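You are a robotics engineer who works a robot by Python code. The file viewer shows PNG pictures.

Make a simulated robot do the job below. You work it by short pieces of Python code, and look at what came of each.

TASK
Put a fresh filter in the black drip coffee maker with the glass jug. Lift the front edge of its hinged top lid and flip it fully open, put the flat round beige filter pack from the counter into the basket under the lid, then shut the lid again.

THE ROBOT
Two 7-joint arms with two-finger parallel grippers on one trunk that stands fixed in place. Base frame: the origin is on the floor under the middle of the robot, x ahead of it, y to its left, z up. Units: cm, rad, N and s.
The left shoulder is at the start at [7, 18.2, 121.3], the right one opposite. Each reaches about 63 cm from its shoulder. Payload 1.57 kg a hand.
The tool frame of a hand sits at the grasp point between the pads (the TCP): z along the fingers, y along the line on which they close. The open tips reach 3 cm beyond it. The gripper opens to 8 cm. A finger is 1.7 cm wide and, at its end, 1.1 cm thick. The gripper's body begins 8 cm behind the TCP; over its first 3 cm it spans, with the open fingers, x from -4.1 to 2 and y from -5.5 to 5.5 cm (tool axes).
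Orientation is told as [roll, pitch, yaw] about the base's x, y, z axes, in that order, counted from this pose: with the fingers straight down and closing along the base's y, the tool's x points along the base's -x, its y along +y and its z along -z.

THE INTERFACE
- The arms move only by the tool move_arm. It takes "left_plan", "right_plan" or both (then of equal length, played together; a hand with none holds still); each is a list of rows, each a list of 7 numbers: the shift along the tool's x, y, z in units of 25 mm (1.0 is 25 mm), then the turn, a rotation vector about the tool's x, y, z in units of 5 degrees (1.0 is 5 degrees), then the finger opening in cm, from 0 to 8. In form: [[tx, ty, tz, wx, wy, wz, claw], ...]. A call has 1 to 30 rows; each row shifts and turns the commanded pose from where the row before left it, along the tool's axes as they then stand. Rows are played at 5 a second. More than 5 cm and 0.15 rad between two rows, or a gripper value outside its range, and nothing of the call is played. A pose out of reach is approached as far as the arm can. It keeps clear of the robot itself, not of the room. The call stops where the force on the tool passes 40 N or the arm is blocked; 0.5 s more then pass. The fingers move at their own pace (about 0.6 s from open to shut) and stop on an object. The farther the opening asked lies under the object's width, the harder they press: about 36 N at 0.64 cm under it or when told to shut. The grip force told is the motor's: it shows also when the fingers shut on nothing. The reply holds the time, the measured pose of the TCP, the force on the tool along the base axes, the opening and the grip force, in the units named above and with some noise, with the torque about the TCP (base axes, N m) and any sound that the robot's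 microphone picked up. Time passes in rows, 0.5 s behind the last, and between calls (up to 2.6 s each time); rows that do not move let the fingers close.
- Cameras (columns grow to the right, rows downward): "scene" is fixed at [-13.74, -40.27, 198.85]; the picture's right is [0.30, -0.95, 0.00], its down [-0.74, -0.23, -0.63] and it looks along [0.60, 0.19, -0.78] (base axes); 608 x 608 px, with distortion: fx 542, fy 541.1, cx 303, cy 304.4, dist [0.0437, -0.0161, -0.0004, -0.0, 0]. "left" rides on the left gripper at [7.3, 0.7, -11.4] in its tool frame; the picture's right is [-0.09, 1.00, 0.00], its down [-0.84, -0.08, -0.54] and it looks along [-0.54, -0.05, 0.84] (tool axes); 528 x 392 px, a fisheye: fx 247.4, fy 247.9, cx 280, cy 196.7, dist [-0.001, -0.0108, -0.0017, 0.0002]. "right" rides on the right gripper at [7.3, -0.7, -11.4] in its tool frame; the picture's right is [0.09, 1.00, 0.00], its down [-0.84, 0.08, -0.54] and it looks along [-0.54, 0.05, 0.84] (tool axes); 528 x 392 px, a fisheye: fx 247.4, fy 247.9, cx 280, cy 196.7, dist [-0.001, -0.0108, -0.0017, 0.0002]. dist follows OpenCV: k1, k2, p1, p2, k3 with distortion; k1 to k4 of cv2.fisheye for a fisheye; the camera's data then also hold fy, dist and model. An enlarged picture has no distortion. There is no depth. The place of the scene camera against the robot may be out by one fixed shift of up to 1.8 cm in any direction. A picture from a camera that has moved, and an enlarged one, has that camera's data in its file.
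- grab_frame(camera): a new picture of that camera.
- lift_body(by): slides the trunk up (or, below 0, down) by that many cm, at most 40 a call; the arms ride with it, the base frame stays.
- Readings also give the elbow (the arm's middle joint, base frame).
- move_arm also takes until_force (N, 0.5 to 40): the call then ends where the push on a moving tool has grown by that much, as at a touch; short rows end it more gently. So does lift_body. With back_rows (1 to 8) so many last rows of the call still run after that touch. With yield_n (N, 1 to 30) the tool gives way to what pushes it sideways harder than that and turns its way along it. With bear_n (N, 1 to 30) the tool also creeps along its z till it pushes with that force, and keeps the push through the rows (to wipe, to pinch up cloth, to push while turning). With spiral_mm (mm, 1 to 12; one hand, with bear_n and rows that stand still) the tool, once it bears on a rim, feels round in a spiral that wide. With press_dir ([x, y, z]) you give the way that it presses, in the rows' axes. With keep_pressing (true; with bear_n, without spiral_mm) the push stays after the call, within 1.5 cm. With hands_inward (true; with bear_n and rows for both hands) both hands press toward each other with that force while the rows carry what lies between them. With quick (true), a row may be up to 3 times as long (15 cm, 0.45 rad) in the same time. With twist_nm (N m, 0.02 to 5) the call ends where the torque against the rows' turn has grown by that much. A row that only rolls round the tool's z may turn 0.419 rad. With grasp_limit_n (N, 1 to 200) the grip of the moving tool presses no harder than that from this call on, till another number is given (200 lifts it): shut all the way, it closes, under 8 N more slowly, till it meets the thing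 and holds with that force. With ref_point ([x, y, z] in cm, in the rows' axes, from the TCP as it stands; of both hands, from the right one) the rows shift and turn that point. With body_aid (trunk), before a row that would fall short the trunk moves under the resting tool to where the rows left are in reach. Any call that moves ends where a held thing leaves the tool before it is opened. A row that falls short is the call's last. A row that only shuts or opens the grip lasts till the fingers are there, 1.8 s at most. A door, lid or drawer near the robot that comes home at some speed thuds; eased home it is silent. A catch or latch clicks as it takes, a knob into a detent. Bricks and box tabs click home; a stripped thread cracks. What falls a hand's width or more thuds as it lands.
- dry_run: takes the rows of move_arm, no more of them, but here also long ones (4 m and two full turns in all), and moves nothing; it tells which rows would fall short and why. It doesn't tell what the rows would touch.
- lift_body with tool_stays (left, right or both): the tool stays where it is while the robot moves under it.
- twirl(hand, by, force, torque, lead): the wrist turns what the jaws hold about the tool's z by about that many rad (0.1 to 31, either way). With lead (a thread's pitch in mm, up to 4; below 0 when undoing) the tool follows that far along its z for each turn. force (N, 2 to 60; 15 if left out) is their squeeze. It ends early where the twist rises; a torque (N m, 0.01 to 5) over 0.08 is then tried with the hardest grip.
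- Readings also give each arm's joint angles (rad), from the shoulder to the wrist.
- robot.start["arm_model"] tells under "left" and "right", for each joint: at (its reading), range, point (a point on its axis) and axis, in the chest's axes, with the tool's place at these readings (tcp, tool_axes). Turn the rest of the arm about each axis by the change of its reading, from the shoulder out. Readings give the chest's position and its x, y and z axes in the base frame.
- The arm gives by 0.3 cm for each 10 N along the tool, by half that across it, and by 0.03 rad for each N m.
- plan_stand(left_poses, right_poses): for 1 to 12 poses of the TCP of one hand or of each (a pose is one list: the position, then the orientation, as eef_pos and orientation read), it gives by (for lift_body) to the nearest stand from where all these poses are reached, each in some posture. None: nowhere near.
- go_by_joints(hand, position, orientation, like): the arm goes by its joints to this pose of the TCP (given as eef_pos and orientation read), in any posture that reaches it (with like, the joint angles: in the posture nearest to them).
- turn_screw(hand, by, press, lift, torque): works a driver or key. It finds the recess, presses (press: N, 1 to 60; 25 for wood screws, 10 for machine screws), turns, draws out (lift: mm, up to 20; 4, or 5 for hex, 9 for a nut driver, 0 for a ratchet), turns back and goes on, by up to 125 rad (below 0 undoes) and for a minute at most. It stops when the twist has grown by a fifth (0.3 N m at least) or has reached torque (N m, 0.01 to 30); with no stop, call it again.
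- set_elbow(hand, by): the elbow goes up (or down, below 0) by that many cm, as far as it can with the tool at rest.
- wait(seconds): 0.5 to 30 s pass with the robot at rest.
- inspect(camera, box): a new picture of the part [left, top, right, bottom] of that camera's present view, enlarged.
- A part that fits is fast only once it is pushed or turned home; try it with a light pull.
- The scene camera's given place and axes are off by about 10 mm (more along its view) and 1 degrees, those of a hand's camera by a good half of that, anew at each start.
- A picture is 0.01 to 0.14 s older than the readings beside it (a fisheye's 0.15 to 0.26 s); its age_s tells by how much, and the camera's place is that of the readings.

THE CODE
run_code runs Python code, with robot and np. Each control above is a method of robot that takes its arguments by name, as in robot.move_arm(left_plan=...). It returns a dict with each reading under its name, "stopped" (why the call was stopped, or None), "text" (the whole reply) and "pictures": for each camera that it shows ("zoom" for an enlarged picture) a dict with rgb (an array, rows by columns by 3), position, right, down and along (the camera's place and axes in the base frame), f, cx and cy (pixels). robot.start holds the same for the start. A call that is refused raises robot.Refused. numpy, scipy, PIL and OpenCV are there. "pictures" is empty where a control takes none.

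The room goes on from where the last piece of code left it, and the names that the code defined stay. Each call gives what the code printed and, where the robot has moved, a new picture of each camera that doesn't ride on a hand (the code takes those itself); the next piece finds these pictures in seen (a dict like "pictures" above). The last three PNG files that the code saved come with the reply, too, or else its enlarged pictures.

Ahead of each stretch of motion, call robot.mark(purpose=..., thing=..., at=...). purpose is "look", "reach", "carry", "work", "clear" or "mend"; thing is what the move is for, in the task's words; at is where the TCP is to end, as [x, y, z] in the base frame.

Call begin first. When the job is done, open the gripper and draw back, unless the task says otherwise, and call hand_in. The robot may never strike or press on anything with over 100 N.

Request:
begin()

```text
The code runs in /workdir/runs/start0.
time_s: 0.0
left_eef_pos: [33.66, 18.26, 129.73]
left_orientation: [-0.001, -0.002, 0.002]
left_contact_force: [-0.7, 0.4, -0.1]
left_torque: [-0.05, 0.02, 0.02]
left_opening: 8.01
left_finger_force: 0.0
left_joint angles: [2.751, 0.309, -2.435, 0.946, 2.606, -2.009, 0.37]
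left_elbow: [16.87, 23.39, 140.32]
right_eef_pos: [33.58, -18.32, 129.68]
right_orientation: [0.002, -0.002, -0.001]
right_contact_force: [-0.4, 0.8, 0.3]
right_torque: [-0.02, -0.02, 0.0]
right_opening: 8.0
right_finger_force: 0.1
right_joint angles: [2.754, 0.302, -2.45, 0.941, -0.522, 2.009, -2.78]
right_elbow: [16.79, -23.3, 140.38]
trunk travel left (down, up): [-85.0, 9.0]
chest position: [0.17, 0.06, 121.25]
chest axes: [[1.0, 0.0, -0.0022], [0.0, 1.0, 0.0001], [0.0022, -0.0001, 1.0]]
at 0 s; pictures: scene
```

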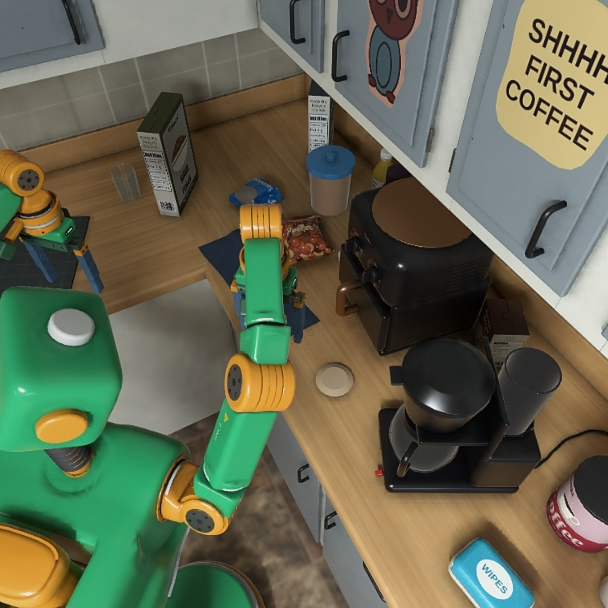

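```python
import numpy as np, cv2
from PIL import Image
print(robot.start.keys())
p=robot.start['pictures']['scene']
print({k:v for k,v in p.items() if k!='rgb'})
print(robot.start['arm_model'])
z=robot.inspect(camera='scene',box=[360,310,580,530])
Image.fromarray(z['pictures']['zoom']['rgb']).save('z1.png')
print({k:v for k,v in z['pictures']['zoom'].items() if k!='rgb'})
r=robot.grab_frame(camera='right')
Image.fromarray(r['pictures']['right']['rgb']).save('r.png')
print({k:v for k,v in r['pictures']['right'].items() if k!='rgb'})
z=robot.inspect(camera='scene',box=[290,330,390,430])
Image.fromarray(z['pictures']['zoom']['rgb']).save('z2.png')
```

```text
dict_keys(['stopped', 'text', 'time_s', 'left_eef_pos', 'left_orientation', 'left_contact_force', 'left_torque', 'left_opening', 'left_finger_force', 'left_joint angles', 'left_elbow', 'right_eef_pos', 'right_orientation', 'right_contact_force', 'right_torque', 'right_opening', 'right_finger_force', 'right_joint angles', 'right_elbow', 'trunk travel left (down, up)', 'chest position', 'chest axes', 'pictures', 'arm_model'])
{'position': array([-13.74, -40.27, 198.85]), 'right': array([ 0.2976, -0.9547,  0.    ]), 'down': array([-0.7444, -0.232 , -0.6262]), 'along': array([ 0.5978,  0.1863, -0.7797]), 'f': 542.0, 'cx': 303.0, 'cy': 304.4, 'fy': 541.1, 'dist': array([ 0.0437, -0.0161, -0.0004, -0.    ,  0.    ]), 'model': 'radial', 'age_s': 0.097}
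{'left': {'at': [2.75081, 0.3091, -2.43404, 0.94649, 2.6063, -2.00957, 0.37036], 'range': [[-1.15192, 2.96706], [-0.40143, 2.56563], [-2.56563, 2.56563], [0.03491, 2.51327], [-2.86234, 2.86234], [-2.00713, 2.00713], [-3.00197, 3.00197]], 'point': [[6.73, 12.99, -0.01], [6.73, 18.21, -0.01], [9.09, 20.21, 5.77], [16.35, 23.47, 19.01], [21.42, 22.74, 23.53], [32.97, 18.29, 29.43], [33.0, 18.28, 23.93]], 'axis': [[0.0, -1.0, 0.0001], [-0.9255, 0.0, 0.3788], [-0.3608, -0.3042, -0.8816], [0.514, 0.7239, -0.4602], [-0.8424, 0.3246, -0.4302], [-0.3594, -0.9332, -0.0003], [-0.0057, 0.0019, 1.0]], 'slides': [False, False, False, False, False, False, False], 'tcp': [33.09, 18.25, 8.43], 'tool_axes': [[-1.0, -0.0028, -0.0057], [-0.0028, 1.0, -0.0019], [0.0057, -0.0019, -1.0]]}, 'right': {'at': [2.75483, 0.30124, -2.45097, 0.94073, -0.52238, 2.0094, -2.78048], 'range': [[-1.15192, 2.96706], [-0.40143, 2.56563], [-2.56563, 2.56563], [0.03491, 2.51327], [-2.86234, 2.86234], [-2.00713, 2.00713], [-3.00197, 3.00197]], 'point': [[6.73, -12.97, 0.0], [6.73, -18.19, 0.0], [9.08, -20.13, 5.8], [16.31, -23.31, 19.08], [21.38, -22.6, 23.6], [32.97, -18.26, 29.49], [33.0, -18.25, 23.99]], 'axis': [[0.0, -1.0, 0.0001], [0.927, 0.0, -0.3751], [0.3582, -0.2966, 0.8853], [-0.5048, 0.7361, 0.4509], [0.8456, 0.3168, 0.4296], [-0.3509, 0.9364, 0.0003], [0.005, 0.0022, -1.0]], 'slides': [False, False, False, False, False, False, False], 'tcp': [33.08, -18.21, 8.49], 'tool_axes': [[-1.0, 0.0025, -0.005], [0.0025, 1.0, 0.0022], [0.005, 0.0022, -1.0]]}}
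{'position': array([-13.74, -40.27, 198.85]), 'right': array([ 0.2976, -0.9547,  0.    ]), 'down': array([-0.7444, -0.232 , -0.6262]), 'along': array([ 0.5978,  0.1863, -0.7797]), 'f': 1505.9, 'cx': -155.6, 'cy': -15.7, 'age_s': 0.097}
{'position': array([ 26.52, -18.84, 141.07]), 'right': array([-0.0893,  0.996 ,  0.0019]), 'down': array([0.8366, 0.074 , 0.5427]), 'along': array([ 0.5404,  0.05  , -0.8399]), 'f': 247.4, 'cx': 280.0, 'cy': 196.7, 'fy': 247.9, 'dist': array([-0.001 , -0.0108, -0.0017,  0.0002]), 'model': 'fisheye', 'age_s': 0.204}
at 0 s; pictures: z1.png, r.png, z2.png
```

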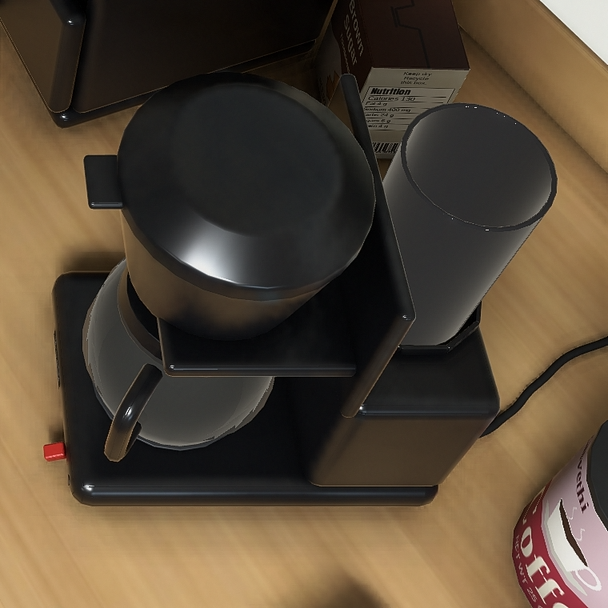

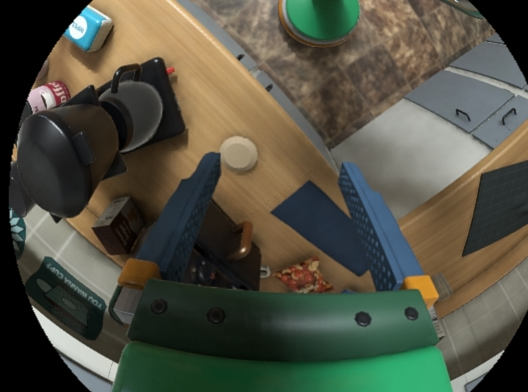

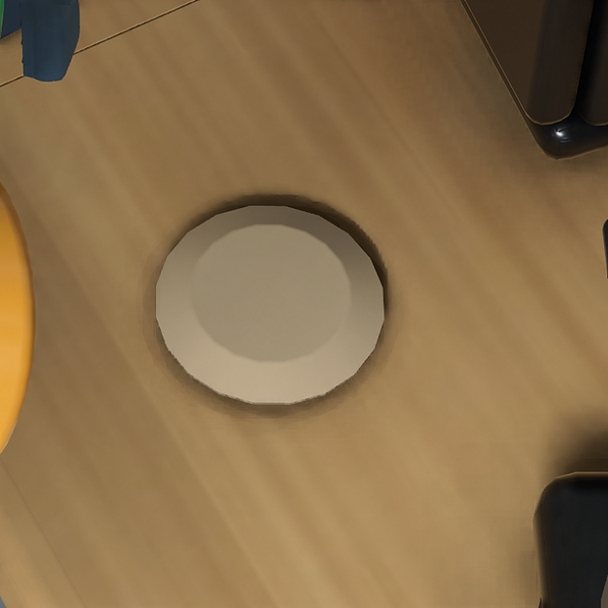

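```python
def cam(p): return {k:v for k,v in p.items() if k!='rgb'}
def ray(p,u,v):
    fx=p['f']; fy=p.get('fy',fx)
    K=np.array([[fx,0,p['cx']],[0,fy,p['cy']],[0,0,1.]])
    pt=np.array([[[u,v]]],float)
    m=p.get('model')
    if m=='fisheye': n=cv2.fisheye.undistortPoints(pt,K,np.array(p['dist'],float))[0,0]
    elif m=='radial': n=cv2.undistortPoints(pt,K,np.array(p['dist'],float))[0,0]
    else: n=[(u-p['cx'])/fx,(v-p['cy'])/fy]
    d=n[0]*np.array(p['right'])+n[1]*np.array(p['down'])+np.array(p['along'])
    return np.array(p['position'],float),d/np.linalg.norm(d)
def proj(p,X):
    X=np.atleast_2d(np.array(X,float))-p['position']
    c=np.stack([X@p['right'],X@p['down'],X@p['along']],1)
    fx=p['f']; fy=p.get('fy',fx)
    K=np.array([[fx,0,p['cx']],[0,fy,p['cy']],[0,0,1.]])
    m=p.get('model')
    if m=='fisheye': return cv2.fisheye.projectPoints(c[:,None,:],np.zeros(3),np.zeros(3),K,np.array(p['dist'],float))[0][:,0]
    d=np.array(p['dist'],float) if m=='radial' else np.zeros(5)
    return cv2.projectPoints(c,np.zeros(3),np.zeros(3),K,d)[0][:,0]
def tri(*obs):
    A=np.zeros((3,3));b=np.zeros(3);rs=[]
    for p,u,v in obs:
        o,d=ray(p,u,v);M=np.eye(3)-np.outer(d,d);A+=M;b+=M@o;rs.append((o,M))
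    X=np.linalg.solve(A,b)
    return X.round(2),[round(float(np.linalg.norm(M@(X-o))),2) for o,M in rs]
def onz(p,u,v,z):
    o,d=ray(p,u,v);return (o+d*(z-o[2])/d[2]).round(2)
def zoom(c,box,name):
    p=robot.inspect(camera=c,box=box)['pictures']['zoom']
    Image.fromarray(p['rgb']).save(name);return p
def grab(c,name=None):
    p=robot.grab_frame(camera=c)['pictures'][c]
    if name: Image.fromarray(p['rgb']).save(name)
    return p
S0=robot.start['pictures']['scene']
R0=r['pictures']['right']
Z1=robot.inspect(camera='scene',box=[360,310,580,530])['pictures']['zoom']
Z2=z['pictures']['zoom']
RZ1=zoom('right',[10,50,200,240],'rz1.png')
RZ2=zoom('right',[200,115,280,195],'rz2.png')
L0=grab('left','l.png')
print(cam(RZ1),cam(RZ2))
print(tri((S0,334.5,379),(R0,239,154)))
```

```text
{'position': array([ 26.52, -18.84, 141.07]), 'right': array([-0.0893,  0.996 ,  0.0019]), 'down': array([0.8366, 0.074 , 0.5427]), 'along': array([ 0.5404,  0.05  , -0.8399]), 'f': 123.1, 'cx': 263.8, 'cy': 263.8, 'age_s': 0.204} {'position': array([ 26.52, -18.84, 141.07]), 'right': array([-0.0893,  0.996 ,  0.0019]), 'down': array([0.8366, 0.074 , 0.5427]), 'along': array([ 0.5404,  0.05  , -0.8399]), 'f': 1515.2, 'cx': 527.8, 'cy': 538.4, 'age_s': 0.204}
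(array([ 51.16, -27.02,  87.19]), [1.16, 1.16])
at 0 s; pictures: rz1.png, rz2.png, l.png
```

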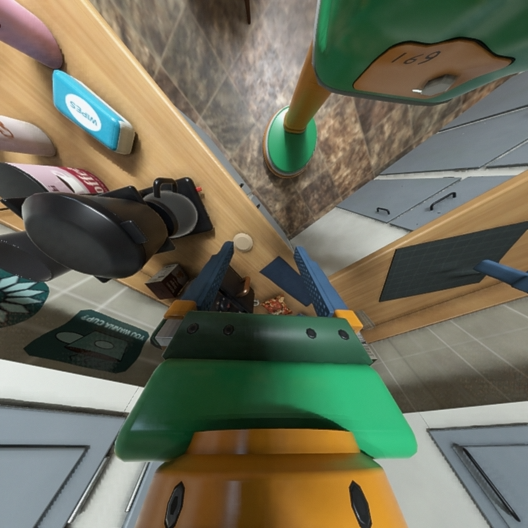

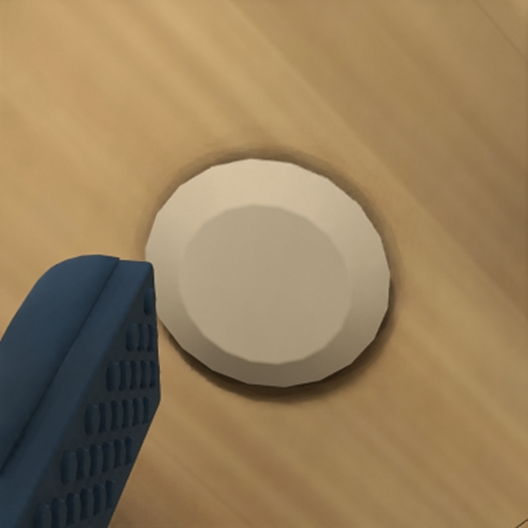

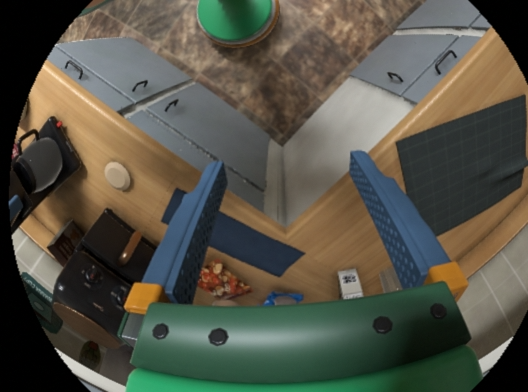

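```python
LZ=zoom('left',[90,145,150,205],'lz.png'); print(cam(LZ))
RZ3=zoom('right',[55,115,125,185],'rz3.png'); print(cam(RZ3))
RZ4=zoom('right',[110,45,200,135],'rz4.png'); print(cam(RZ4))
print(tri((L0,118,175),(R0,239,154)))
print(tri((L0,118,175),(Z2,270,304)))
print(tri((RZ2,268,272),(Z2,270,304)))
```

```text
{'position': array([ 26.41,  18.88, 140.99]), 'right': array([ 0.0902,  0.9959, -0.0029]), 'down': array([ 0.8365, -0.0743,  0.5429]), 'along': array([ 0.5405, -0.0513, -0.8398]), 'f': 1277.4, 'cx': 1269.5, 'cy': 409.0, 'age_s': 0.222}
{'position': array([ 26.52, -18.84, 141.07]), 'right': array([-0.0893,  0.996 ,  0.0019]), 'down': array([0.8366, 0.074 , 0.5427]), 'along': array([ 0.5404,  0.05  , -0.8399]), 'f': 784.7, 'cx': 1097.9, 'cy': 484.3, 'age_s': 0.204}
{'position': array([ 26.52, -18.84, 141.07]), 'right': array([-0.0893,  0.996 ,  0.0019]), 'down': array([0.8366, 0.074 , 0.5427]), 'along': array([ 0.5404,  0.05  , -0.8399]), 'f': 803.3, 'cx': 803.1, 'cy': 727.4, 'age_s': 0.204}
(array([ 47.67, -25.7 ,  92.11]), [0.22, 0.22])
(array([ 49.22, -27.84,  90.26]), [0.92, 0.92])
(array([ 51.11, -27.11,  87.04]), [1.04, 1.04])
at 0 s; pictures: lz.png, rz3.png, rz4.png
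```

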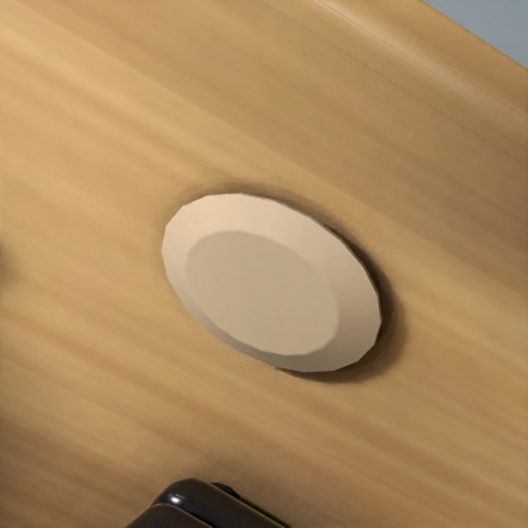

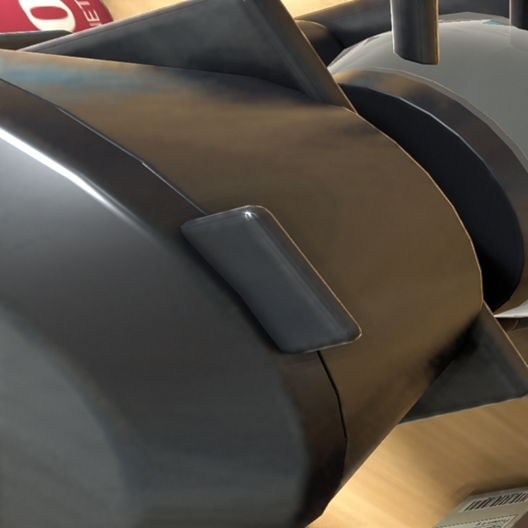

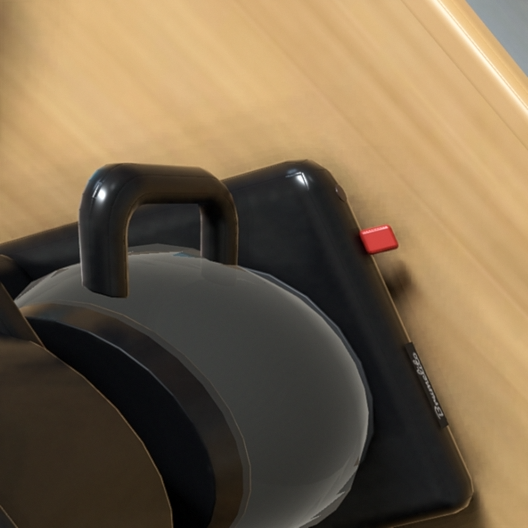

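```python
print(tri((Z1,89,206),(RZ3,255,209)), tri((Z1,86,157),(RZ3,359,337)))
print('switch',tri((Z1,54,451),(RZ4,380,238)))
ZF=zoom('scene',[220,260,320,360],'zf.png');print(cam(ZF))
ZL=zoom('scene',[10,205,110,305],'zl.png');print(cam(ZL))
from scipy.spatial.transform import Rotation as Rot
R_0=np.diag([-1.,1,-1])
def Rtool(o): return Rot.from_euler('xyz',o).as_matrix()@R_0
for h,Z in (('right',ZF),('left',ZL)):
    P=np.array(robot.start[h+'_eef_pos']);R=Rtool(robot.start[h+'_orientation'])
    print(h,proj(Z,[P+R@[0,4,3],P+R@[0,-4,3]]))
ZT=zoom('scene',[380,335,440,395],'zt.png');print(cam(ZT))
```

```text
(array([ 34.01, -40.4 , 120.2 ]), [0.56, 0.56]) (array([ 37.68, -39.59, 119.72]), [0.53, 0.53])
switch (array([ 30.57, -41.71,  91.19]), [0.99, 0.99])
{'position': array([-13.74, -40.27, 198.85]), 'right': array([ 0.2976, -0.9547,  0.    ]), 'down': array([-0.7444, -0.232 , -0.6262]), 'along': array([ 0.5978,  0.1863, -0.7797]), 'f': 3290.1, 'cx': 504.1, 'cy': 269.8, 'age_s': 0.097}
{'position': array([-13.74, -40.27, 198.85]), 'right': array([ 0.2976, -0.9547,  0.    ]), 'down': array([-0.7444, -0.232 , -0.6262]), 'along': array([ 0.5978,  0.1863, -0.7797]), 'f': 3311.3, 'cx': 1774.7, 'cy': 604.0, 'age_s': 0.097}
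right [[110.48515441 414.57399117]
 [389.59540485 487.07354372]]
left [[205.7851843  444.82291925]
 [448.29183778 506.6088362 ]]
{'position': array([-13.74, -40.27, 198.85]), 'right': array([ 0.2976, -0.9547,  0.    ]), 'down': array([-0.7444, -0.232 , -0.6262]), 'along': array([ 0.5978,  0.1863, -0.7797]), 'f': 5498.1, 'cx': -778.8, 'cy': -310.6, 'age_s': 0.097}
at 0 s; pictures: zf.png, zl.png, zt.png
```

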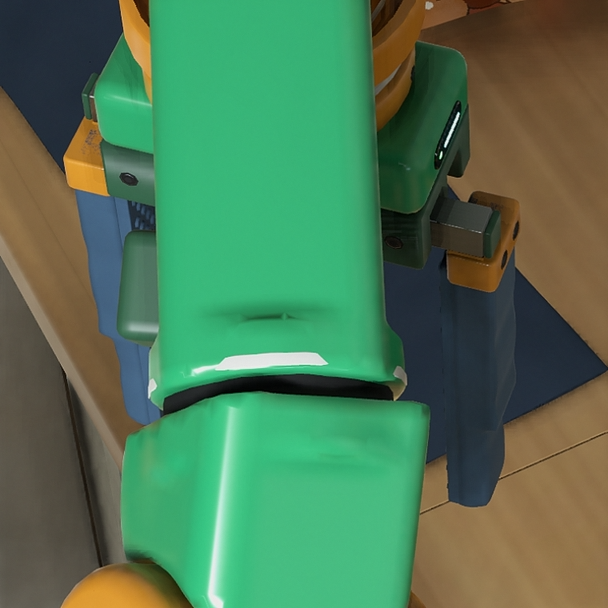

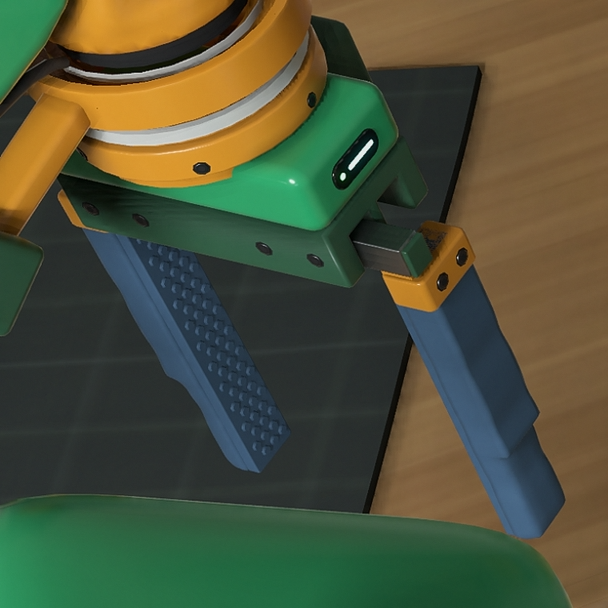

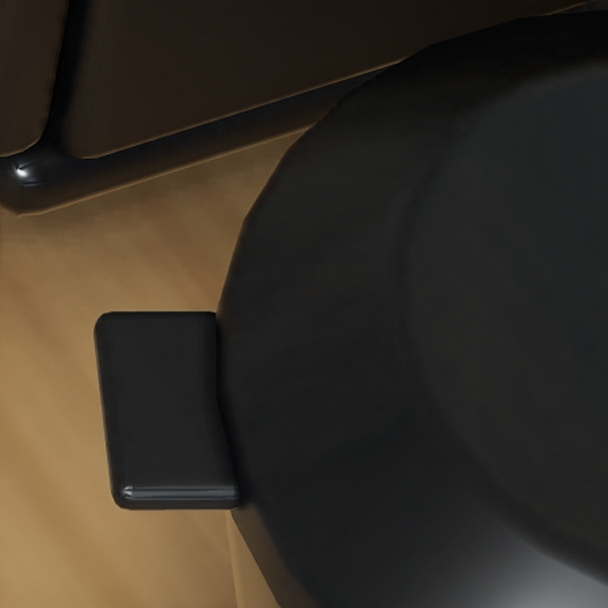

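```python
RF1=zoom('right',[180,140,240,200],'rf1.png');RF2=zoom('right',[325,145,385,205],'rf2.png')
P=np.array(robot.start['right_eef_pos']);R=Rtool(robot.start['right_orientation'])
print(proj(RF1,[P+R@[.85,-4,3],P+R@[-.85,-4,3]]),proj(RF2,[P+R@[.85,4,3],P+R@[-.85,4,3]]))
ZW=zoom('scene',[400,230,608,438],'zw.png')
```

```text
[[331.77140188 125.63064769]
 [342.35400513 315.98731863]] [[127.57990187 168.43442703]
 [ 83.3374907  348.25373882]]
at 0 s; pictures: rf1.png, rf2.png, zw.png
```

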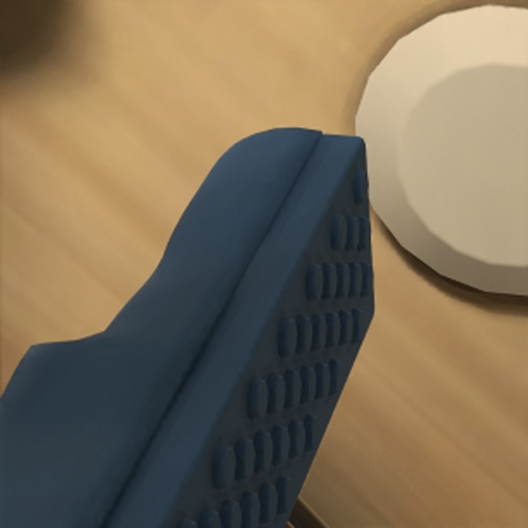

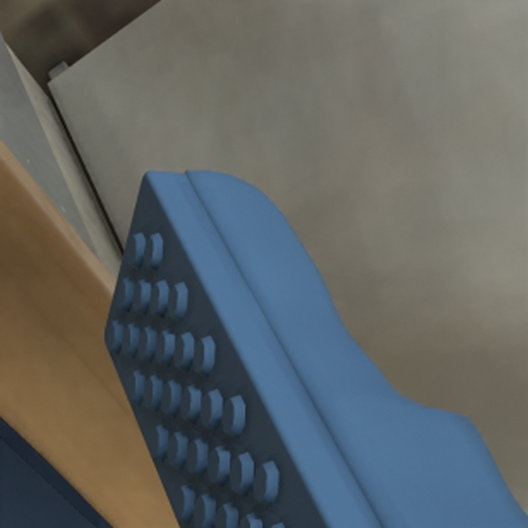

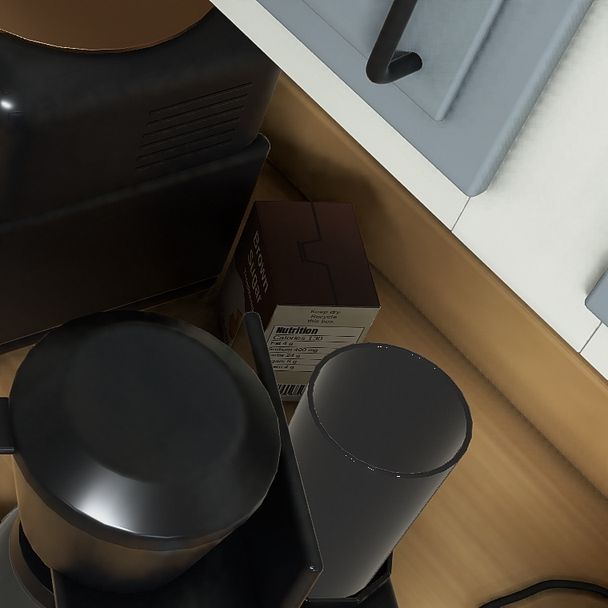

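```python
SA=zoom('scene',[180,170,360,350],'sa.png')
RA=zoom('right',[255,170,385,300],'ra.png')
LA=zoom('left',[155,170,315,330],'la.png')
print(cam(RA),cam(LA))
```

```text
{'position': array([ 26.52, -18.84, 141.07]), 'right': array([-0.0893,  0.996 ,  0.0019]), 'down': array([0.8366, 0.074 , 0.5427]), 'along': array([ 0.5404,  0.05  , -0.8399]), 'f': 892.8, 'cx': 96.1, 'cy': 103.3, 'age_s': 0.204} {'position': array([ 26.41,  18.88, 140.99]), 'right': array([ 0.0902,  0.9959, -0.0029]), 'down': array([ 0.8365, -0.0743,  0.5429]), 'along': array([ 0.5405, -0.0513, -0.8398]), 'f': 672.7, 'cx': 421.2, 'cy': 79.6, 'age_s': 0.222}
at 0 s; pictures: sa.png, ra.png, la.png
```

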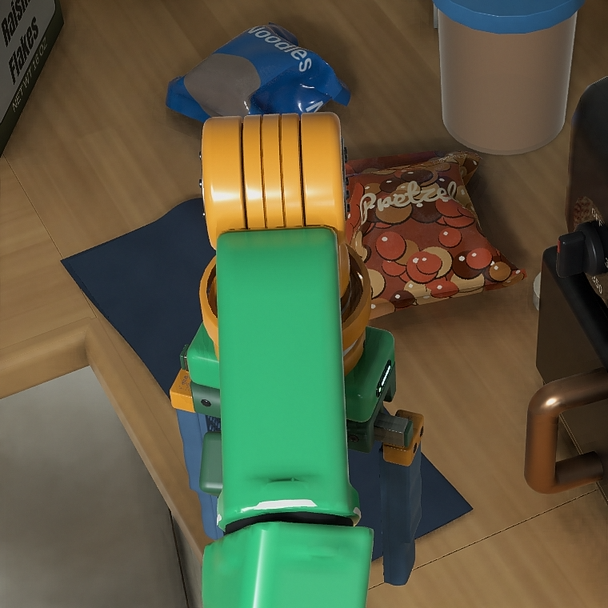

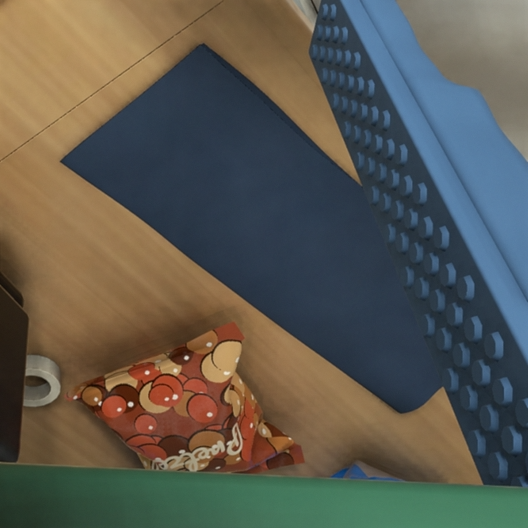

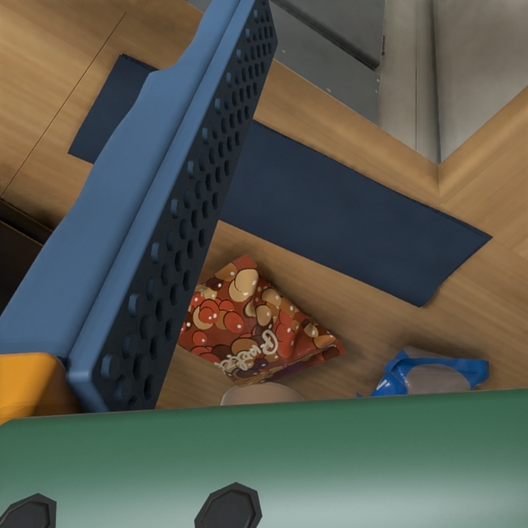

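```python
LF1=zoom('left',[185,145,245,205],'lf1.png');LF2=zoom('left',[330,130,410,210],'lf2.png')
LB=zoom('left',[25,100,95,170],'lb.png')
```

```text
at 0 s; pictures: lf1.png, lf2.png, lb.png
```

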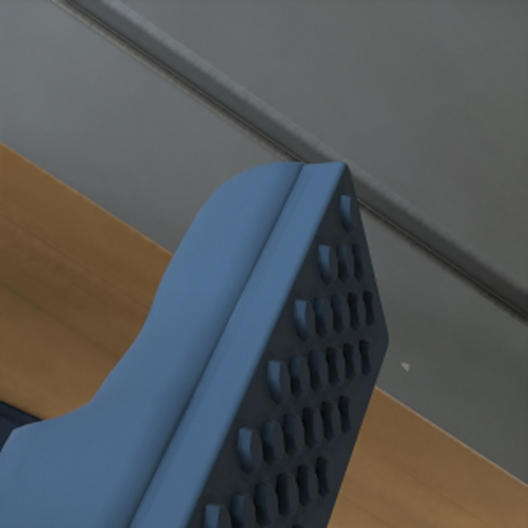

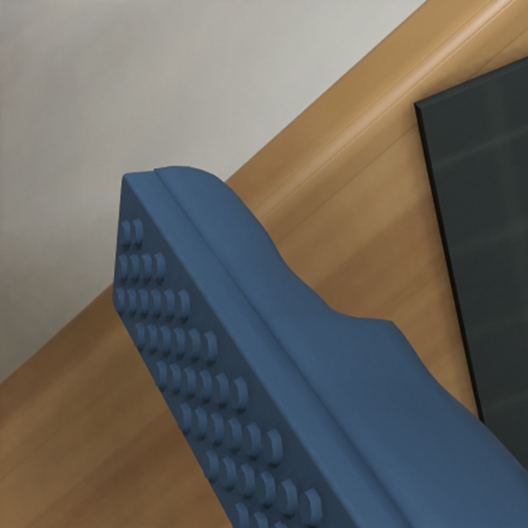

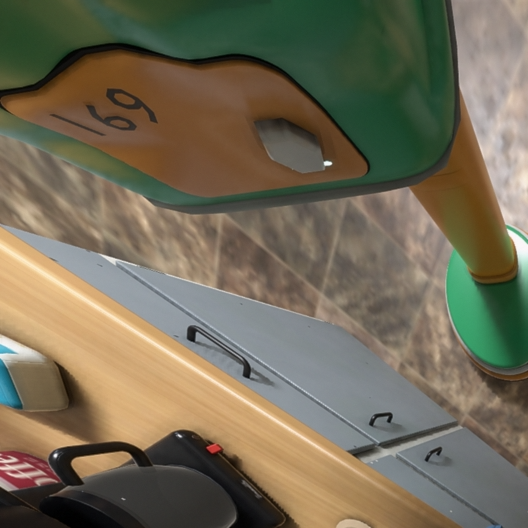

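```python
from scipy.optimize import least_squares
def corr(p,c):
    q=dict(p);Rm=np.stack([p['right'],p['down'],p['along']],1)
    R2=Rm@Rot.from_rotvec(c[3:]).as_matrix()
    q['position']=np.array(p['position'])+Rm@c[:3];q['right'],q['down'],q['along']=R2.T
    return q
def pose(rd,h): return np.array(rd[h+'_eef_pos']),Rtool(rd[h+'_orientation'])
# take the tool pose from the camera's own data (free of reading noise)
CAMT={'right':(np.array([7.3,-.7,-11.4])),'left':np.array([7.3,.7,-11.4])}
PR,RR=pose(robot.start,'right');PL,RL=pose(robot.start,'left')
w=0.8
known=[('right',RF1,(364,139),PR+RR@[w,-4,3]),('right',RF1,(375,313),PR+RR@[-w,-4,3]),
('right',RF2,(147,172),PR+RR@[w,4,3]),('right',RF2,(104,338),PR+RR@[-w,4,3]),
('left',LF1,(347,163),PL+RL@[w,-4,3]),('left',LF1,(389,343),PL+RL@[-w,-4,3]),
('left',LF2,(123,175),PL+RL@[w,4,3]),('left',LF2,(113,303),PL+RL@[-w,4,3]),
('scene',ZL,(260,474),PL+RL@[w,4,3]),('scene',ZL,(291,431),PL+RL@[-w,4,3]),
('scene',ZF,(448,501),PR+RR@[w,-4,3])]
lm={'filt':[('scene',Z2,(271,292.5)),('right',RZ2,(265,283)),('left',LZ,(262,293))],
'tabA':[('scene',ZT,(118,497)),('right',RZ3,(255,208))],
'tabB':[('scene',ZT,(97,316)),('right',RZ3,(359,335))],
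'sw':[('scene',Z1,(54,450)),('right',RZ4,(380,236)),('left',LB,(214,448))],
'c1':[('scene',SA,(472,509)),('right',RA,(61,161)),('left',LA,(68,153))],
'c2':[('scene',SA,(61,261)),('left',LA,(492,237))],
'c3':[('right',RA,(204,43)),('left',LA,(122,54))],
'c4':[('right',RA,(403,413)),('left',LA,(423,307)),('scene',SA,(193,199))],
'pz':[('right',RA,(69,397)),('scene',SA,(526,275))],
'mat':[('left',LF2,(416,103))],
}
del lm['mat']
names=list(lm);cams=['scene','right','left']
def solve(known,lm):
    names=list(lm)
    X0=np.concatenate([np.zeros(18)]+[tri(*[(p,*uv) for c,p,uv in lm[n]])[0] for n in names])
    def res(x):
        C={c:x[6*i:6*i+6] for i,c in enumerate(cams)};r=[]
        r+=list(C['scene'][:3]/1.3)+list(C['scene'][3:]/0.012)
        for c in cams[1:]: r+=list(C[c][:3]/0.35)+list(C[c][3:]/0.007)
        for c,p,uv,X in known:
            o,d=ray(corr(p,C[c]),*uv);v=X-o;r+=list((v-d*(v@d))/(0.07 if c!='scene' else 0.12))
        for i,n in enumerate(names):
            X=x[18+3*i:21+3*i]
            for c,p,uv in lm[n]:
                o,d=ray(corr(p,C[c]),*uv);v=X-o;r+=list((v-d*(v@d))/(0.05+0.0012*np.linalg.norm(v)))
        return np.array(r)
    s=least_squares(res,X0,loss='soft_l1',f_scale=2)
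    C={c:s.x[6*i:6*i+6] for i,c in enumerate(cams)}
    print('cost',s.cost)
    for c in cams: print(c,C[c][:3].round(2),np.degrees(C[c][3:]).round(2))
    for n in names: print(n,tri(*[(corr(p,C[c]),*uv) for c,p,uv in lm[n]]))
    return C
C=solve(known,lm)
```

```text
cost 6.8876213789461564
scene [-1.33 -0.04 -0.35] [-0.18 -0.28  0.57]
right [-0.18 -0.04 -0.25] [-0.23 -0.16  0.3 ]
left [-0.53  0.24  0.48] [ 0.1   0.44 -0.08]
filt (array([ 48.3 , -26.21,  92.46]), [0.03, 0.01, 0.02])
tabA (array([ 32.81, -38.92, 121.64]), [0.01, 0.01])
tabB (array([ 36.08, -37.91, 121.57]), [0.03, 0.03])
sw (array([ 29.46, -40.32,  93.22]), [0.02, 0.07, 0.05])
c1 (array([ 64.14, -18.25,  90.88]), [0.03, 0.03, 0.01])
c2 (array([79.21, 21.44, 90.61]), [0.09, 0.09])
c3 (array([53.92, -9.62, 90.91]), [0.04, 0.04])
c4 (array([89.09, 13.37, 90.89]), [0.17, 0.06, 0.17])
pz (array([ 86.93, -16.19,  92.61]), [0.13, 0.13])
at 0 s; pictures: none, as the robot has not moved
```

```python
cS=lambda p:corr(p,C['scene']);cR=lambda p:corr(p,C['right']);cL=lambda p:corr(p,C['left'])
def fitcirc(P):
    P=np.array(P)[:,:2];A=np.c_[2*P,np.ones(len(P))];s=np.linalg.lstsq(A,(P**2).sum(1),rcond=None)[0]
    r=np.sqrt(s[2]+s[0]**2+s[1]**2);return s[:2].round(2),round(r,2),np.abs(np.linalg.norm(P-s[:2],axis=1)-r).max().round(2)
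so=[(156,300),(162,268),(200,223),(250,206),(295,207),(340,226),(375,263),(384,305),(372,350),(345,382),(283,404),(230,399),(180,365)]
ro=[(146,250),(160,205),(215,166),(256,158),(298,166),(360,205),(388,268),(385,315),(350,365),(283,386),(225,375),(180,338)]
lo=[(162,252),(170,218),(212,194),(245,194),(300,213),(350,252),(378,293),(381,335),(362,363),(310,371),(255,358),(200,320),(172,283)]
for z in (91,91.3,91.6,91.9,92.2):
    print(z,fitcirc([onz(cS(Z2),*q,z) for q in so]),fitcirc([onz(cR(RZ2),*q,z) for q in ro]),fitcirc([onz(cL(LZ),*q,z) for q in lo]))
si=[(191,290),(215,243),(270,224),(330,246),(351,292),(330,340),(270,361),(212,340)]
print(fitcirc([onz(cS(Z2),*q,92.46) for q in si]))
# lid outline
sl=[(121,150),(140,112),(175,85),(222,72),(280,82),(330,110),(365,155),(374,200),(355,255),(310,286),(260,289),(200,274),(150,240),(122,200)]
for z in (121,121.6,122.2): print(z,fitcirc([onz(cS(Z1),*q,z) for q in sl]))
print('tab',[onz(cS(ZT),*q,121.7) for q in [(97,314),(216,314),(237,490),(115,490)]])
print(tri((cS(ZT),216,314),(cR(RZ3),283,352)),tri((cS(ZT),237,490),(cR(RZ3),183,228)))
ZQ=zoom('scene',[310,355,360,405],'zq.png')
```

```text
91 (array([ 48.77, -26.11]), np.float64(4.34), np.float64(0.07)) (array([ 48.7, -26.3]), np.float64(4.33), np.float64(0.14)) (array([ 48.68, -26.85]), np.float64(4.37), np.float64(0.13))
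91.3 (array([ 48.6 , -26.14]), np.float64(4.33), np.float64(0.08)) (array([ 48.56, -26.26]), np.float64(4.3), np.float64(0.14)) (array([ 48.55, -26.58]), np.float64(4.34), np.float64(0.14))
91.6 (array([ 48.42, -26.18]), np.float64(4.32), np.float64(0.08)) (array([ 48.43, -26.21]), np.float64(4.28), np.float64(0.14)) (array([ 48.42, -26.3 ]), np.float64(4.31), np.float64(0.14))
91.9 (array([ 48.25, -26.22]), np.float64(4.31), np.float64(0.07)) (array([ 48.3 , -26.17]), np.float64(4.25), np.float64(0.13)) (array([ 48.29, -26.03]), np.float64(4.29), np.float64(0.14))
92.2 (array([ 48.07, -26.25]), np.float64(4.29), np.float64(0.07)) (array([ 48.16, -26.12]), np.float64(4.22), np.float64(0.13)) (array([ 48.15, -25.76]), np.float64(4.26), np.float64(0.13))
(array([ 48.37, -26.2 ]), np.float64(2.98), np.float64(0.07))
121 (array([ 37.86, -47.48]), np.float64(7.57), np.float64(0.21))
121.6 (array([ 37.45, -47.42]), np.float64(7.52), np.float64(0.22))
122.2 (array([ 37.06, -47.35]), np.float64(7.46), np.float64(0.21))
tab [array([ 36.07, -37.91, 121.7 ]), array([ 36.63, -39.78, 121.7 ]), array([ 33.44, -40.72, 121.7 ]), array([ 32.87, -38.84, 121.7 ])]
(array([ 36.53, -39.78, 121.88]), [0.02, 0.02]) (array([ 33.39, -40.72, 121.81]), [0.01, 0.01])
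at 0 s; pictures: zq.png
```

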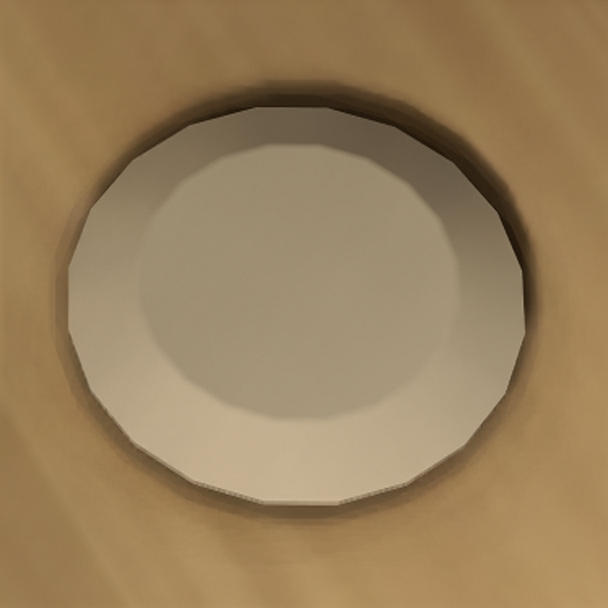

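```python
im=Image.fromarray(RZ1['rgb']).crop((0,130,264,528)).resize((792,1194),Image.LANCZOS);im.save('w1.png')
im=Image.fromarray(R0['rgb']).crop((0,60,200,392)).resize((800,1328),Image.LANCZOS);im.save('w2.png')
print('counter edge',[onz(cS(S0),*q,90.5) for q in [(300,440),(340,520),(385,603)]])
print('base',[onz(cS(Z1),*q,94) for q in [(72,495),(437,492),(55,275)]])
print('base corner',tri((cS(Z1),88,488),(cR(RZ4),297,177)))
print('shelf corner',tri((cS(Z1),167,372),(cR(RZ3),262,-20)))
for z in (135,137,140,143): print(z,[onz(cS(S0),*q,z) for q in [(325,92),(472,230),(608,358)]])
SB=zoom('scene',[450,330,530,410],'sb.png')
```

```text
counter edge [array([ 32.63, -22.85,  90.5 ]), array([ 19.17, -35.14,  90.5 ]), array([  7.85, -46.24,  90.5 ])]
base [array([ 26.3 , -42.21,  94.  ]), array([ 33.91, -66.62,  94.  ]), array([ 42.76, -37.48,  94.  ])]
base corner (array([ 27.2 , -43.27,  94.14]), [0.16, 0.16])
shelf corner (array([ 28.83, -45.73, 111.23]), [0.04, 0.04])
135 [array([ 92.58, -10.64, 135.  ]), array([ 57.9 , -46.01, 135.  ]), array([ 37.37, -66.51, 135.  ])]
137 [array([ 89.25, -11.52, 137.  ]), array([ 55.65, -45.79, 137.  ]), array([ 35.76, -65.65, 137.  ])]
140 [array([ 84.25, -12.85, 140.  ]), array([ 52.27, -45.47, 140.  ]), array([ 33.34, -64.37, 140.  ])]
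143 [array([ 79.25, -14.18, 143.  ]), array([ 48.9 , -45.14, 143.  ]), array([ 30.93, -63.09, 143.  ])]
at 0 s; pictures: w1.png, w2.png, sb.png
```

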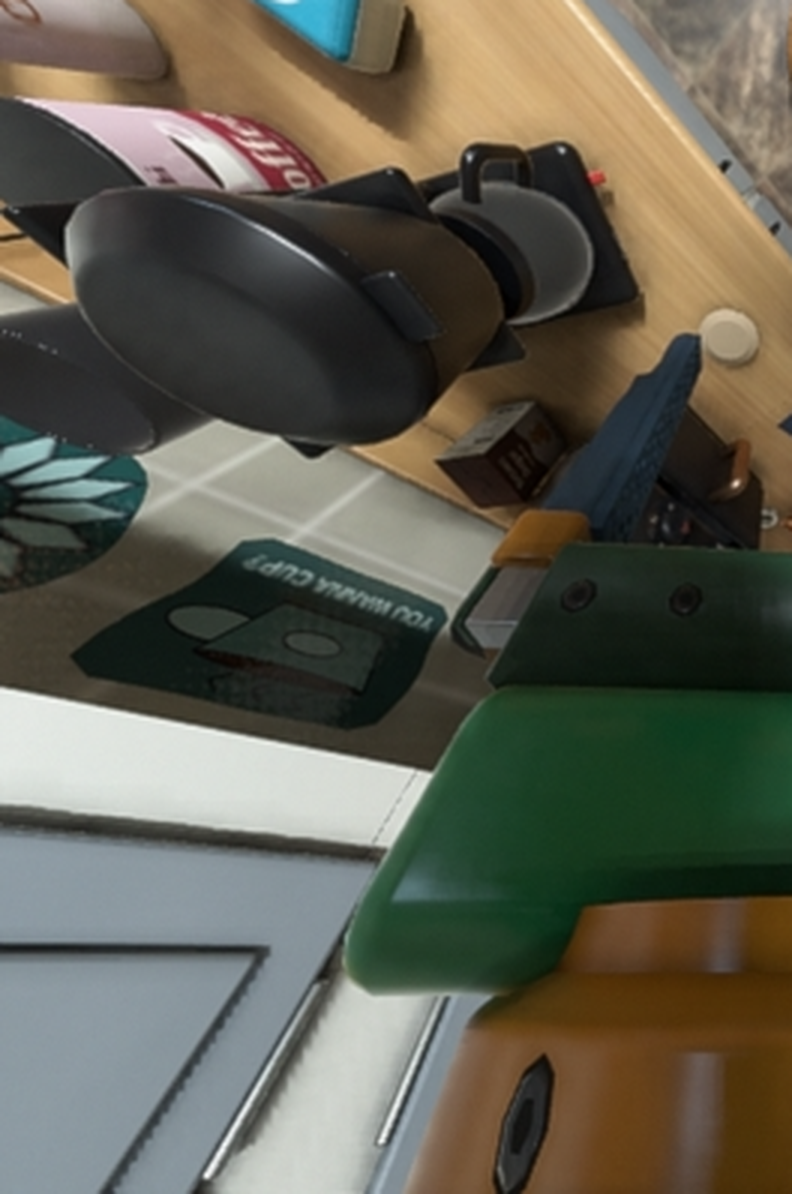

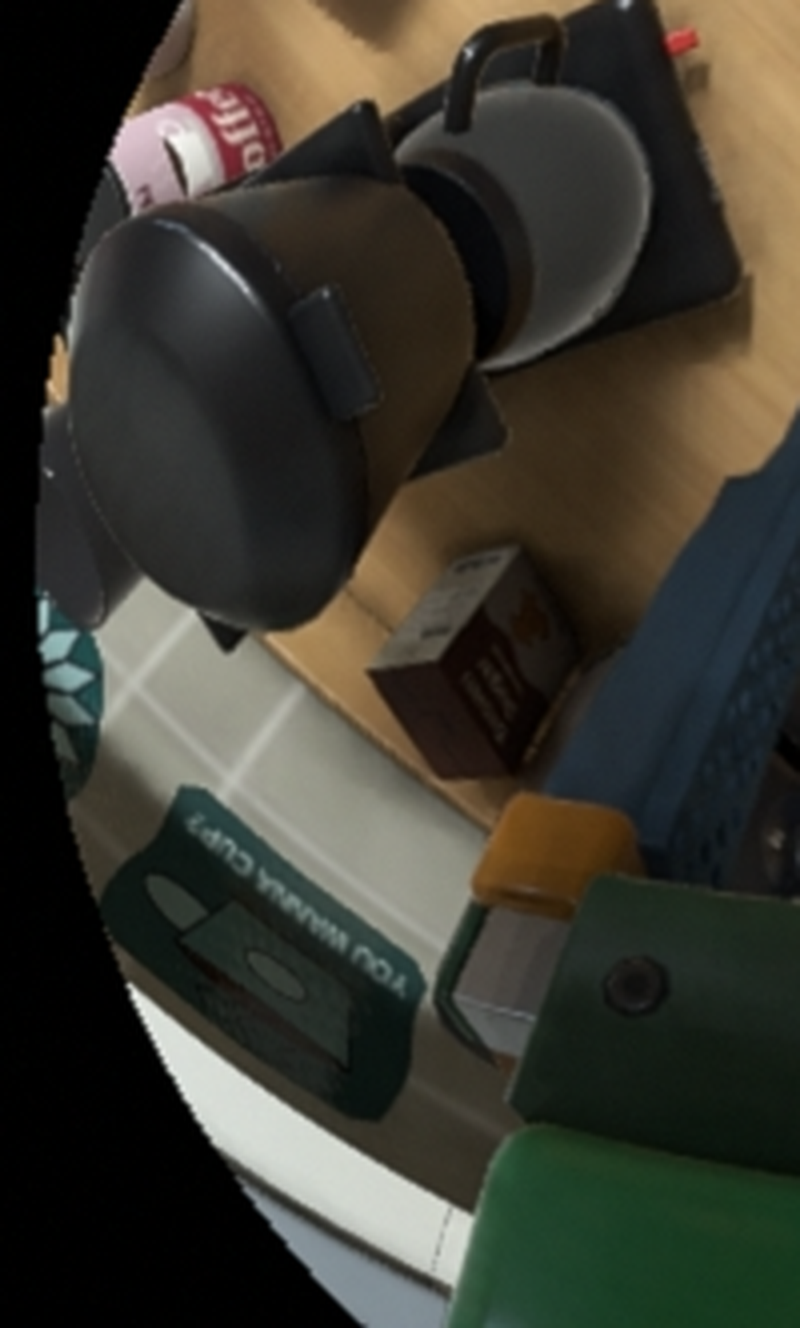

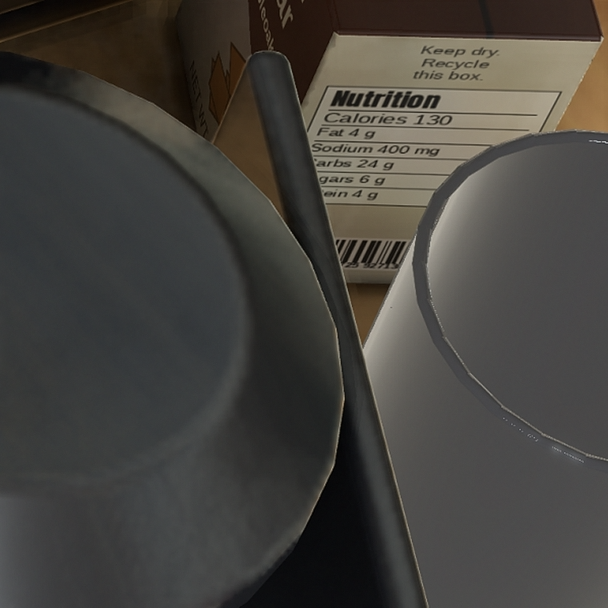

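```python
w1=lambda u,v:(cR(RZ1),(u+.5)/3-.5,130+(v+.5)/3-.5)
w2=lambda u,v:(cR(R0),(u+.5)/4-.5,60+(v+.5)/4-.5)
print('cab seam bottom',tri((cS(ZW),452,231),w1(418,769)),tri((cS(ZW),452,231),w2(448,1205)))
print('plate far top',tri((cS(SB),269,57),w1(315,453)),tri((cS(SB),269,57),w2(231,647)))
zp=tri((cS(SB),269,57),w1(315,453))[0][2]
print('plate near top',onz(cS(Z1),409,316,zp))
st=[(402,140),(418,112),(452,103),(500,112),(540,143),(557,180),(548,212),(510,230),(460,222),(420,192)]
rt=[(10,316),(60,340),(120,388),(155,430),(140,452),(80,447),(10,422)]
for z in (118,119,120,121,122,123): print(z,fitcirc([onz(cS(Z1),*q,z) for q in st]),fitcirc([onz(*w1(*q),z) for q in rt]))
rl=[(66,250),(80,205),(130,187),(230,197),(320,250),(390,320),(420,385),(400,430),(330,443),(240,422),(150,372),(90,310)]
for z in (121,121.5,122,122.5): print(z,fitcirc([onz(cS(Z1),*q,z) for q in sl]),fitcirc([onz(*w1(*q),z) for q in rl]))
# air fryer
print('fryer',[onz(cS(S0),*q,91.5) for q in [(381,354),(470,318)]], tri((cS(SA),545,402),(cR(R0),247,228)))
```

```text
cab seam bottom (array([ 57.52, -52.  , 130.62]), [12.16, 12.16]) (array([ 57.47, -52.08, 130.69]), [12.09, 12.09])
plate far top (array([ 47.45, -52.75, 120.34]), [0.11, 0.11]) (array([ 47.58, -52.76, 120.3 ]), [0.03, 0.03])
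plate near top [ 31.71 -57.61 120.34]
118 (array([ 44.89, -61.57]), np.float64(4.68), np.float64(0.18)) (array([ 44.32, -72.79]), np.float64(6.53), np.float64(0.43))
119 (array([ 44.16, -61.29]), np.float64(4.62), np.float64(0.16)) (array([ 43.54, -70.49]), np.float64(6.26), np.float64(0.42))
120 (array([ 43.43, -61.02]), np.float64(4.57), np.float64(0.17)) (array([ 42.77, -68.17]), np.float64(5.97), np.float64(0.4))
121 (array([ 42.7 , -60.74]), np.float64(4.51), np.float64(0.16)) (array([ 42.  , -65.86]), np.float64(5.69), np.float64(0.38))
122 (array([ 41.97, -60.46]), np.float64(4.45), np.float64(0.16)) (array([ 41.23, -63.55]), np.float64(5.41), np.float64(0.36))
123 (array([ 41.25, -60.19]), np.float64(4.39), np.float64(0.16)) (array([ 40.46, -61.24]), np.float64(5.13), np.float64(0.34))
121 (array([ 37.86, -47.48]), np.float64(7.57), np.float64(0.21)) (array([ 37.77, -49.36]), np.float64(8.21), np.float64(0.55))
121.5 (array([ 37.52, -47.43]), np.float64(7.53), np.float64(0.21)) (array([ 37.49, -48.61]), np.float64(8.01), np.float64(0.53))
122 (array([ 37.19, -47.37]), np.float64(7.48), np.float64(0.21)) (array([ 37.21, -47.86]), np.float64(7.81), np.float64(0.52))
122.5 (array([ 36.85, -47.32]), np.float64(7.43), np.float64(0.21)) (array([ 36.93, -47.11]), np.float64(7.61), np.float64(0.5))
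fryer [array([ 58.4, -34.9,  91.5]), array([ 75.15, -53.68,  91.5 ])] (array([ 63.95, -23.05, 101.29]), [2.39, 2.39])
at 0 s; pictures: none, as the robot has not moved
```

```python
print(tri((cS(ZW),582,353),w1(418,769)))
for z in (133,134,135,136,137): 
    print(z,[onz(cS(ZW),*q,z) for q in [(212,2),(452,231),(582,353)]],[onz(*w1(*q),z) for q in [(5,690),(418,769)]])
print(tri((cS(ZW),590,305),w1(380,852)))
```

```text
(array([ 50.  , -53.  , 133.09]), [16.65, 16.65])
133 [array([ 60.01, -46.15, 133.  ]), array([ 46.08, -60.11, 133.  ]), array([ 39.93, -66.4 , 133.  ])] [array([ 53.49, -59.04, 133.  ]), array([ 66.73, -43.82, 133.  ])]
134 [array([ 58.88, -46.04, 134.  ]), array([ 45.17, -59.79, 134.  ]), array([ 39.11, -65.99, 134.  ])] [array([ 50.21, -54.2 , 134.  ]), array([ 61.85, -40.82, 134.  ])]
135 [array([ 57.76, -45.94, 135.  ]), array([ 44.25, -59.47, 135.  ]), array([ 38.29, -65.57, 135.  ])] [array([ 46.92, -49.36, 135.  ]), array([ 56.96, -37.82, 135.  ])]
136 [array([ 56.64, -45.83, 136.  ]), array([ 43.34, -59.15, 136.  ]), array([ 37.47, -65.16, 136.  ])] [array([ 43.64, -44.51, 136.  ]), array([ 52.07, -34.82, 136.  ])]
137 [array([ 55.51, -45.72, 137.  ]), array([ 42.43, -58.83, 137.  ]), array([ 36.65, -64.75, 137.  ])] [array([ 40.36, -39.67, 137.  ]), array([ 47.19, -31.82, 137.  ])]
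(array([ 49.92, -52.05, 136.39]), [16.44, 16.44])
at 0 s; pictures: none, as the robot has not moved
```

```python
from scipy.spatial.transform import Slerp
def onplane(p,u,v,n,c):
    o,d=ray(p,u,v);n=np.array(n,float);return (o+d*(c-o@n)/(d@n)).round(2)
print('handle foot',onplane(cS(ZW),412,63,[1,-1,0],102.3),'bar',onplane(cS(ZW),378,76,[1,-1,0],97.5),'door corner',onplane(cS(ZW),478,190,[1,-1,0],102.3))
up=np.array([0,0,1.])
ang=np.radians(17.0)
hx=np.array([np.cos(ang),np.sin(ang),0]);fw=np.array([-np.sin(ang),np.cos(ang),0])
tabo=np.array([34.47,-38.38,0]); LC=tabo-9.45*fw
print('lid centre',LC)
def M(f,l,z): return LC+f*fw+l*hx+z*up
def toM(X): X=np.array(X)-LC; return np.array([X@fw,X@hx,X[2]]).round(2)
def Rdir(az,pitch):
    # fingers point to azimuth az (deg), pitch deg below level; camera on the lower/near side
    a,p=np.radians([az,pitch]);z=np.array([np.cos(a)*np.cos(p),np.sin(a)*np.cos(p),-np.sin(p)])
    y=np.array([-np.sin(a),np.cos(a),0]);return np.stack([np.cross(y,z),y,z],1)
def eul(R): return Rot.from_matrix(R@R_0.T).as_euler('xyz')
def rows_from(P,R,poses):
    out=[]
    for P2,R2,g in poses:
        t=R.T@(P2-P)/2.5;w=np.degrees(Rot.from_matrix(R.T@R2).as_rotvec())/5
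        out.append([*map(float,t),*map(float,w),float(g)]);P,R=P2,R2
    return out
def lidpose(th,pitch,Hf=-7.5,Hz=121.2,gf=8.6,gz=121.45,back=2.1):
    a,b=gf-Hf,gz-Hz;t=np.radians(th)
    G=M(Hf+a*np.cos(t)-b*np.sin(t),0,Hz+a*np.sin(t)+b*np.cos(t))
    R=Rdir(-73,pitch);return G-back*R[:,2],R
poses=[lidpose(0,10,back=7),lidpose(0,10),lidpose(50,20),lidpose(90,28),lidpose(105,30)]
Rf=Rdir(-11,70);poses.append((np.array([51,-26.7,91.])-3*Rf[:,2],Rf))
Rb=Rdir(-44,70)
for zt in (125,115): poses.append((M(0,0,zt)+1.4*np.array([.72,-.69,0])-3*Rb[:,2],Rb))
print(robot.plan_stand(right_poses=[[*map(float,P),*map(float,eul(R))] for P,R in poses]))
rw=rows_from(PR,RR,[(P,R,6) for P,R in poses])
print(robot.dry_run(right_plan=rw)['text'])
```

```text
handle foot [ 47.39 -54.91 142.83] bar [ 44.5  -53.   144.25] door corner [ 43.11 -59.19 139.51]
lid centre [ 37.23291261 -47.41707994   0.        ]
{'stopped': None, 'text': 'by: None', 'by': None, 'pictures': {}}
right hand would fall short: row 2, 3, 5, 7 (row 2: joint 3, 6 at its end (1 is at the shoulder); short by 3.4 cm and 0.0 rad; another posture of the arm reaches the last pose; with body_aid the robot looks for a place from which the rows are in reach)
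at 0 s; pictures: scene
```

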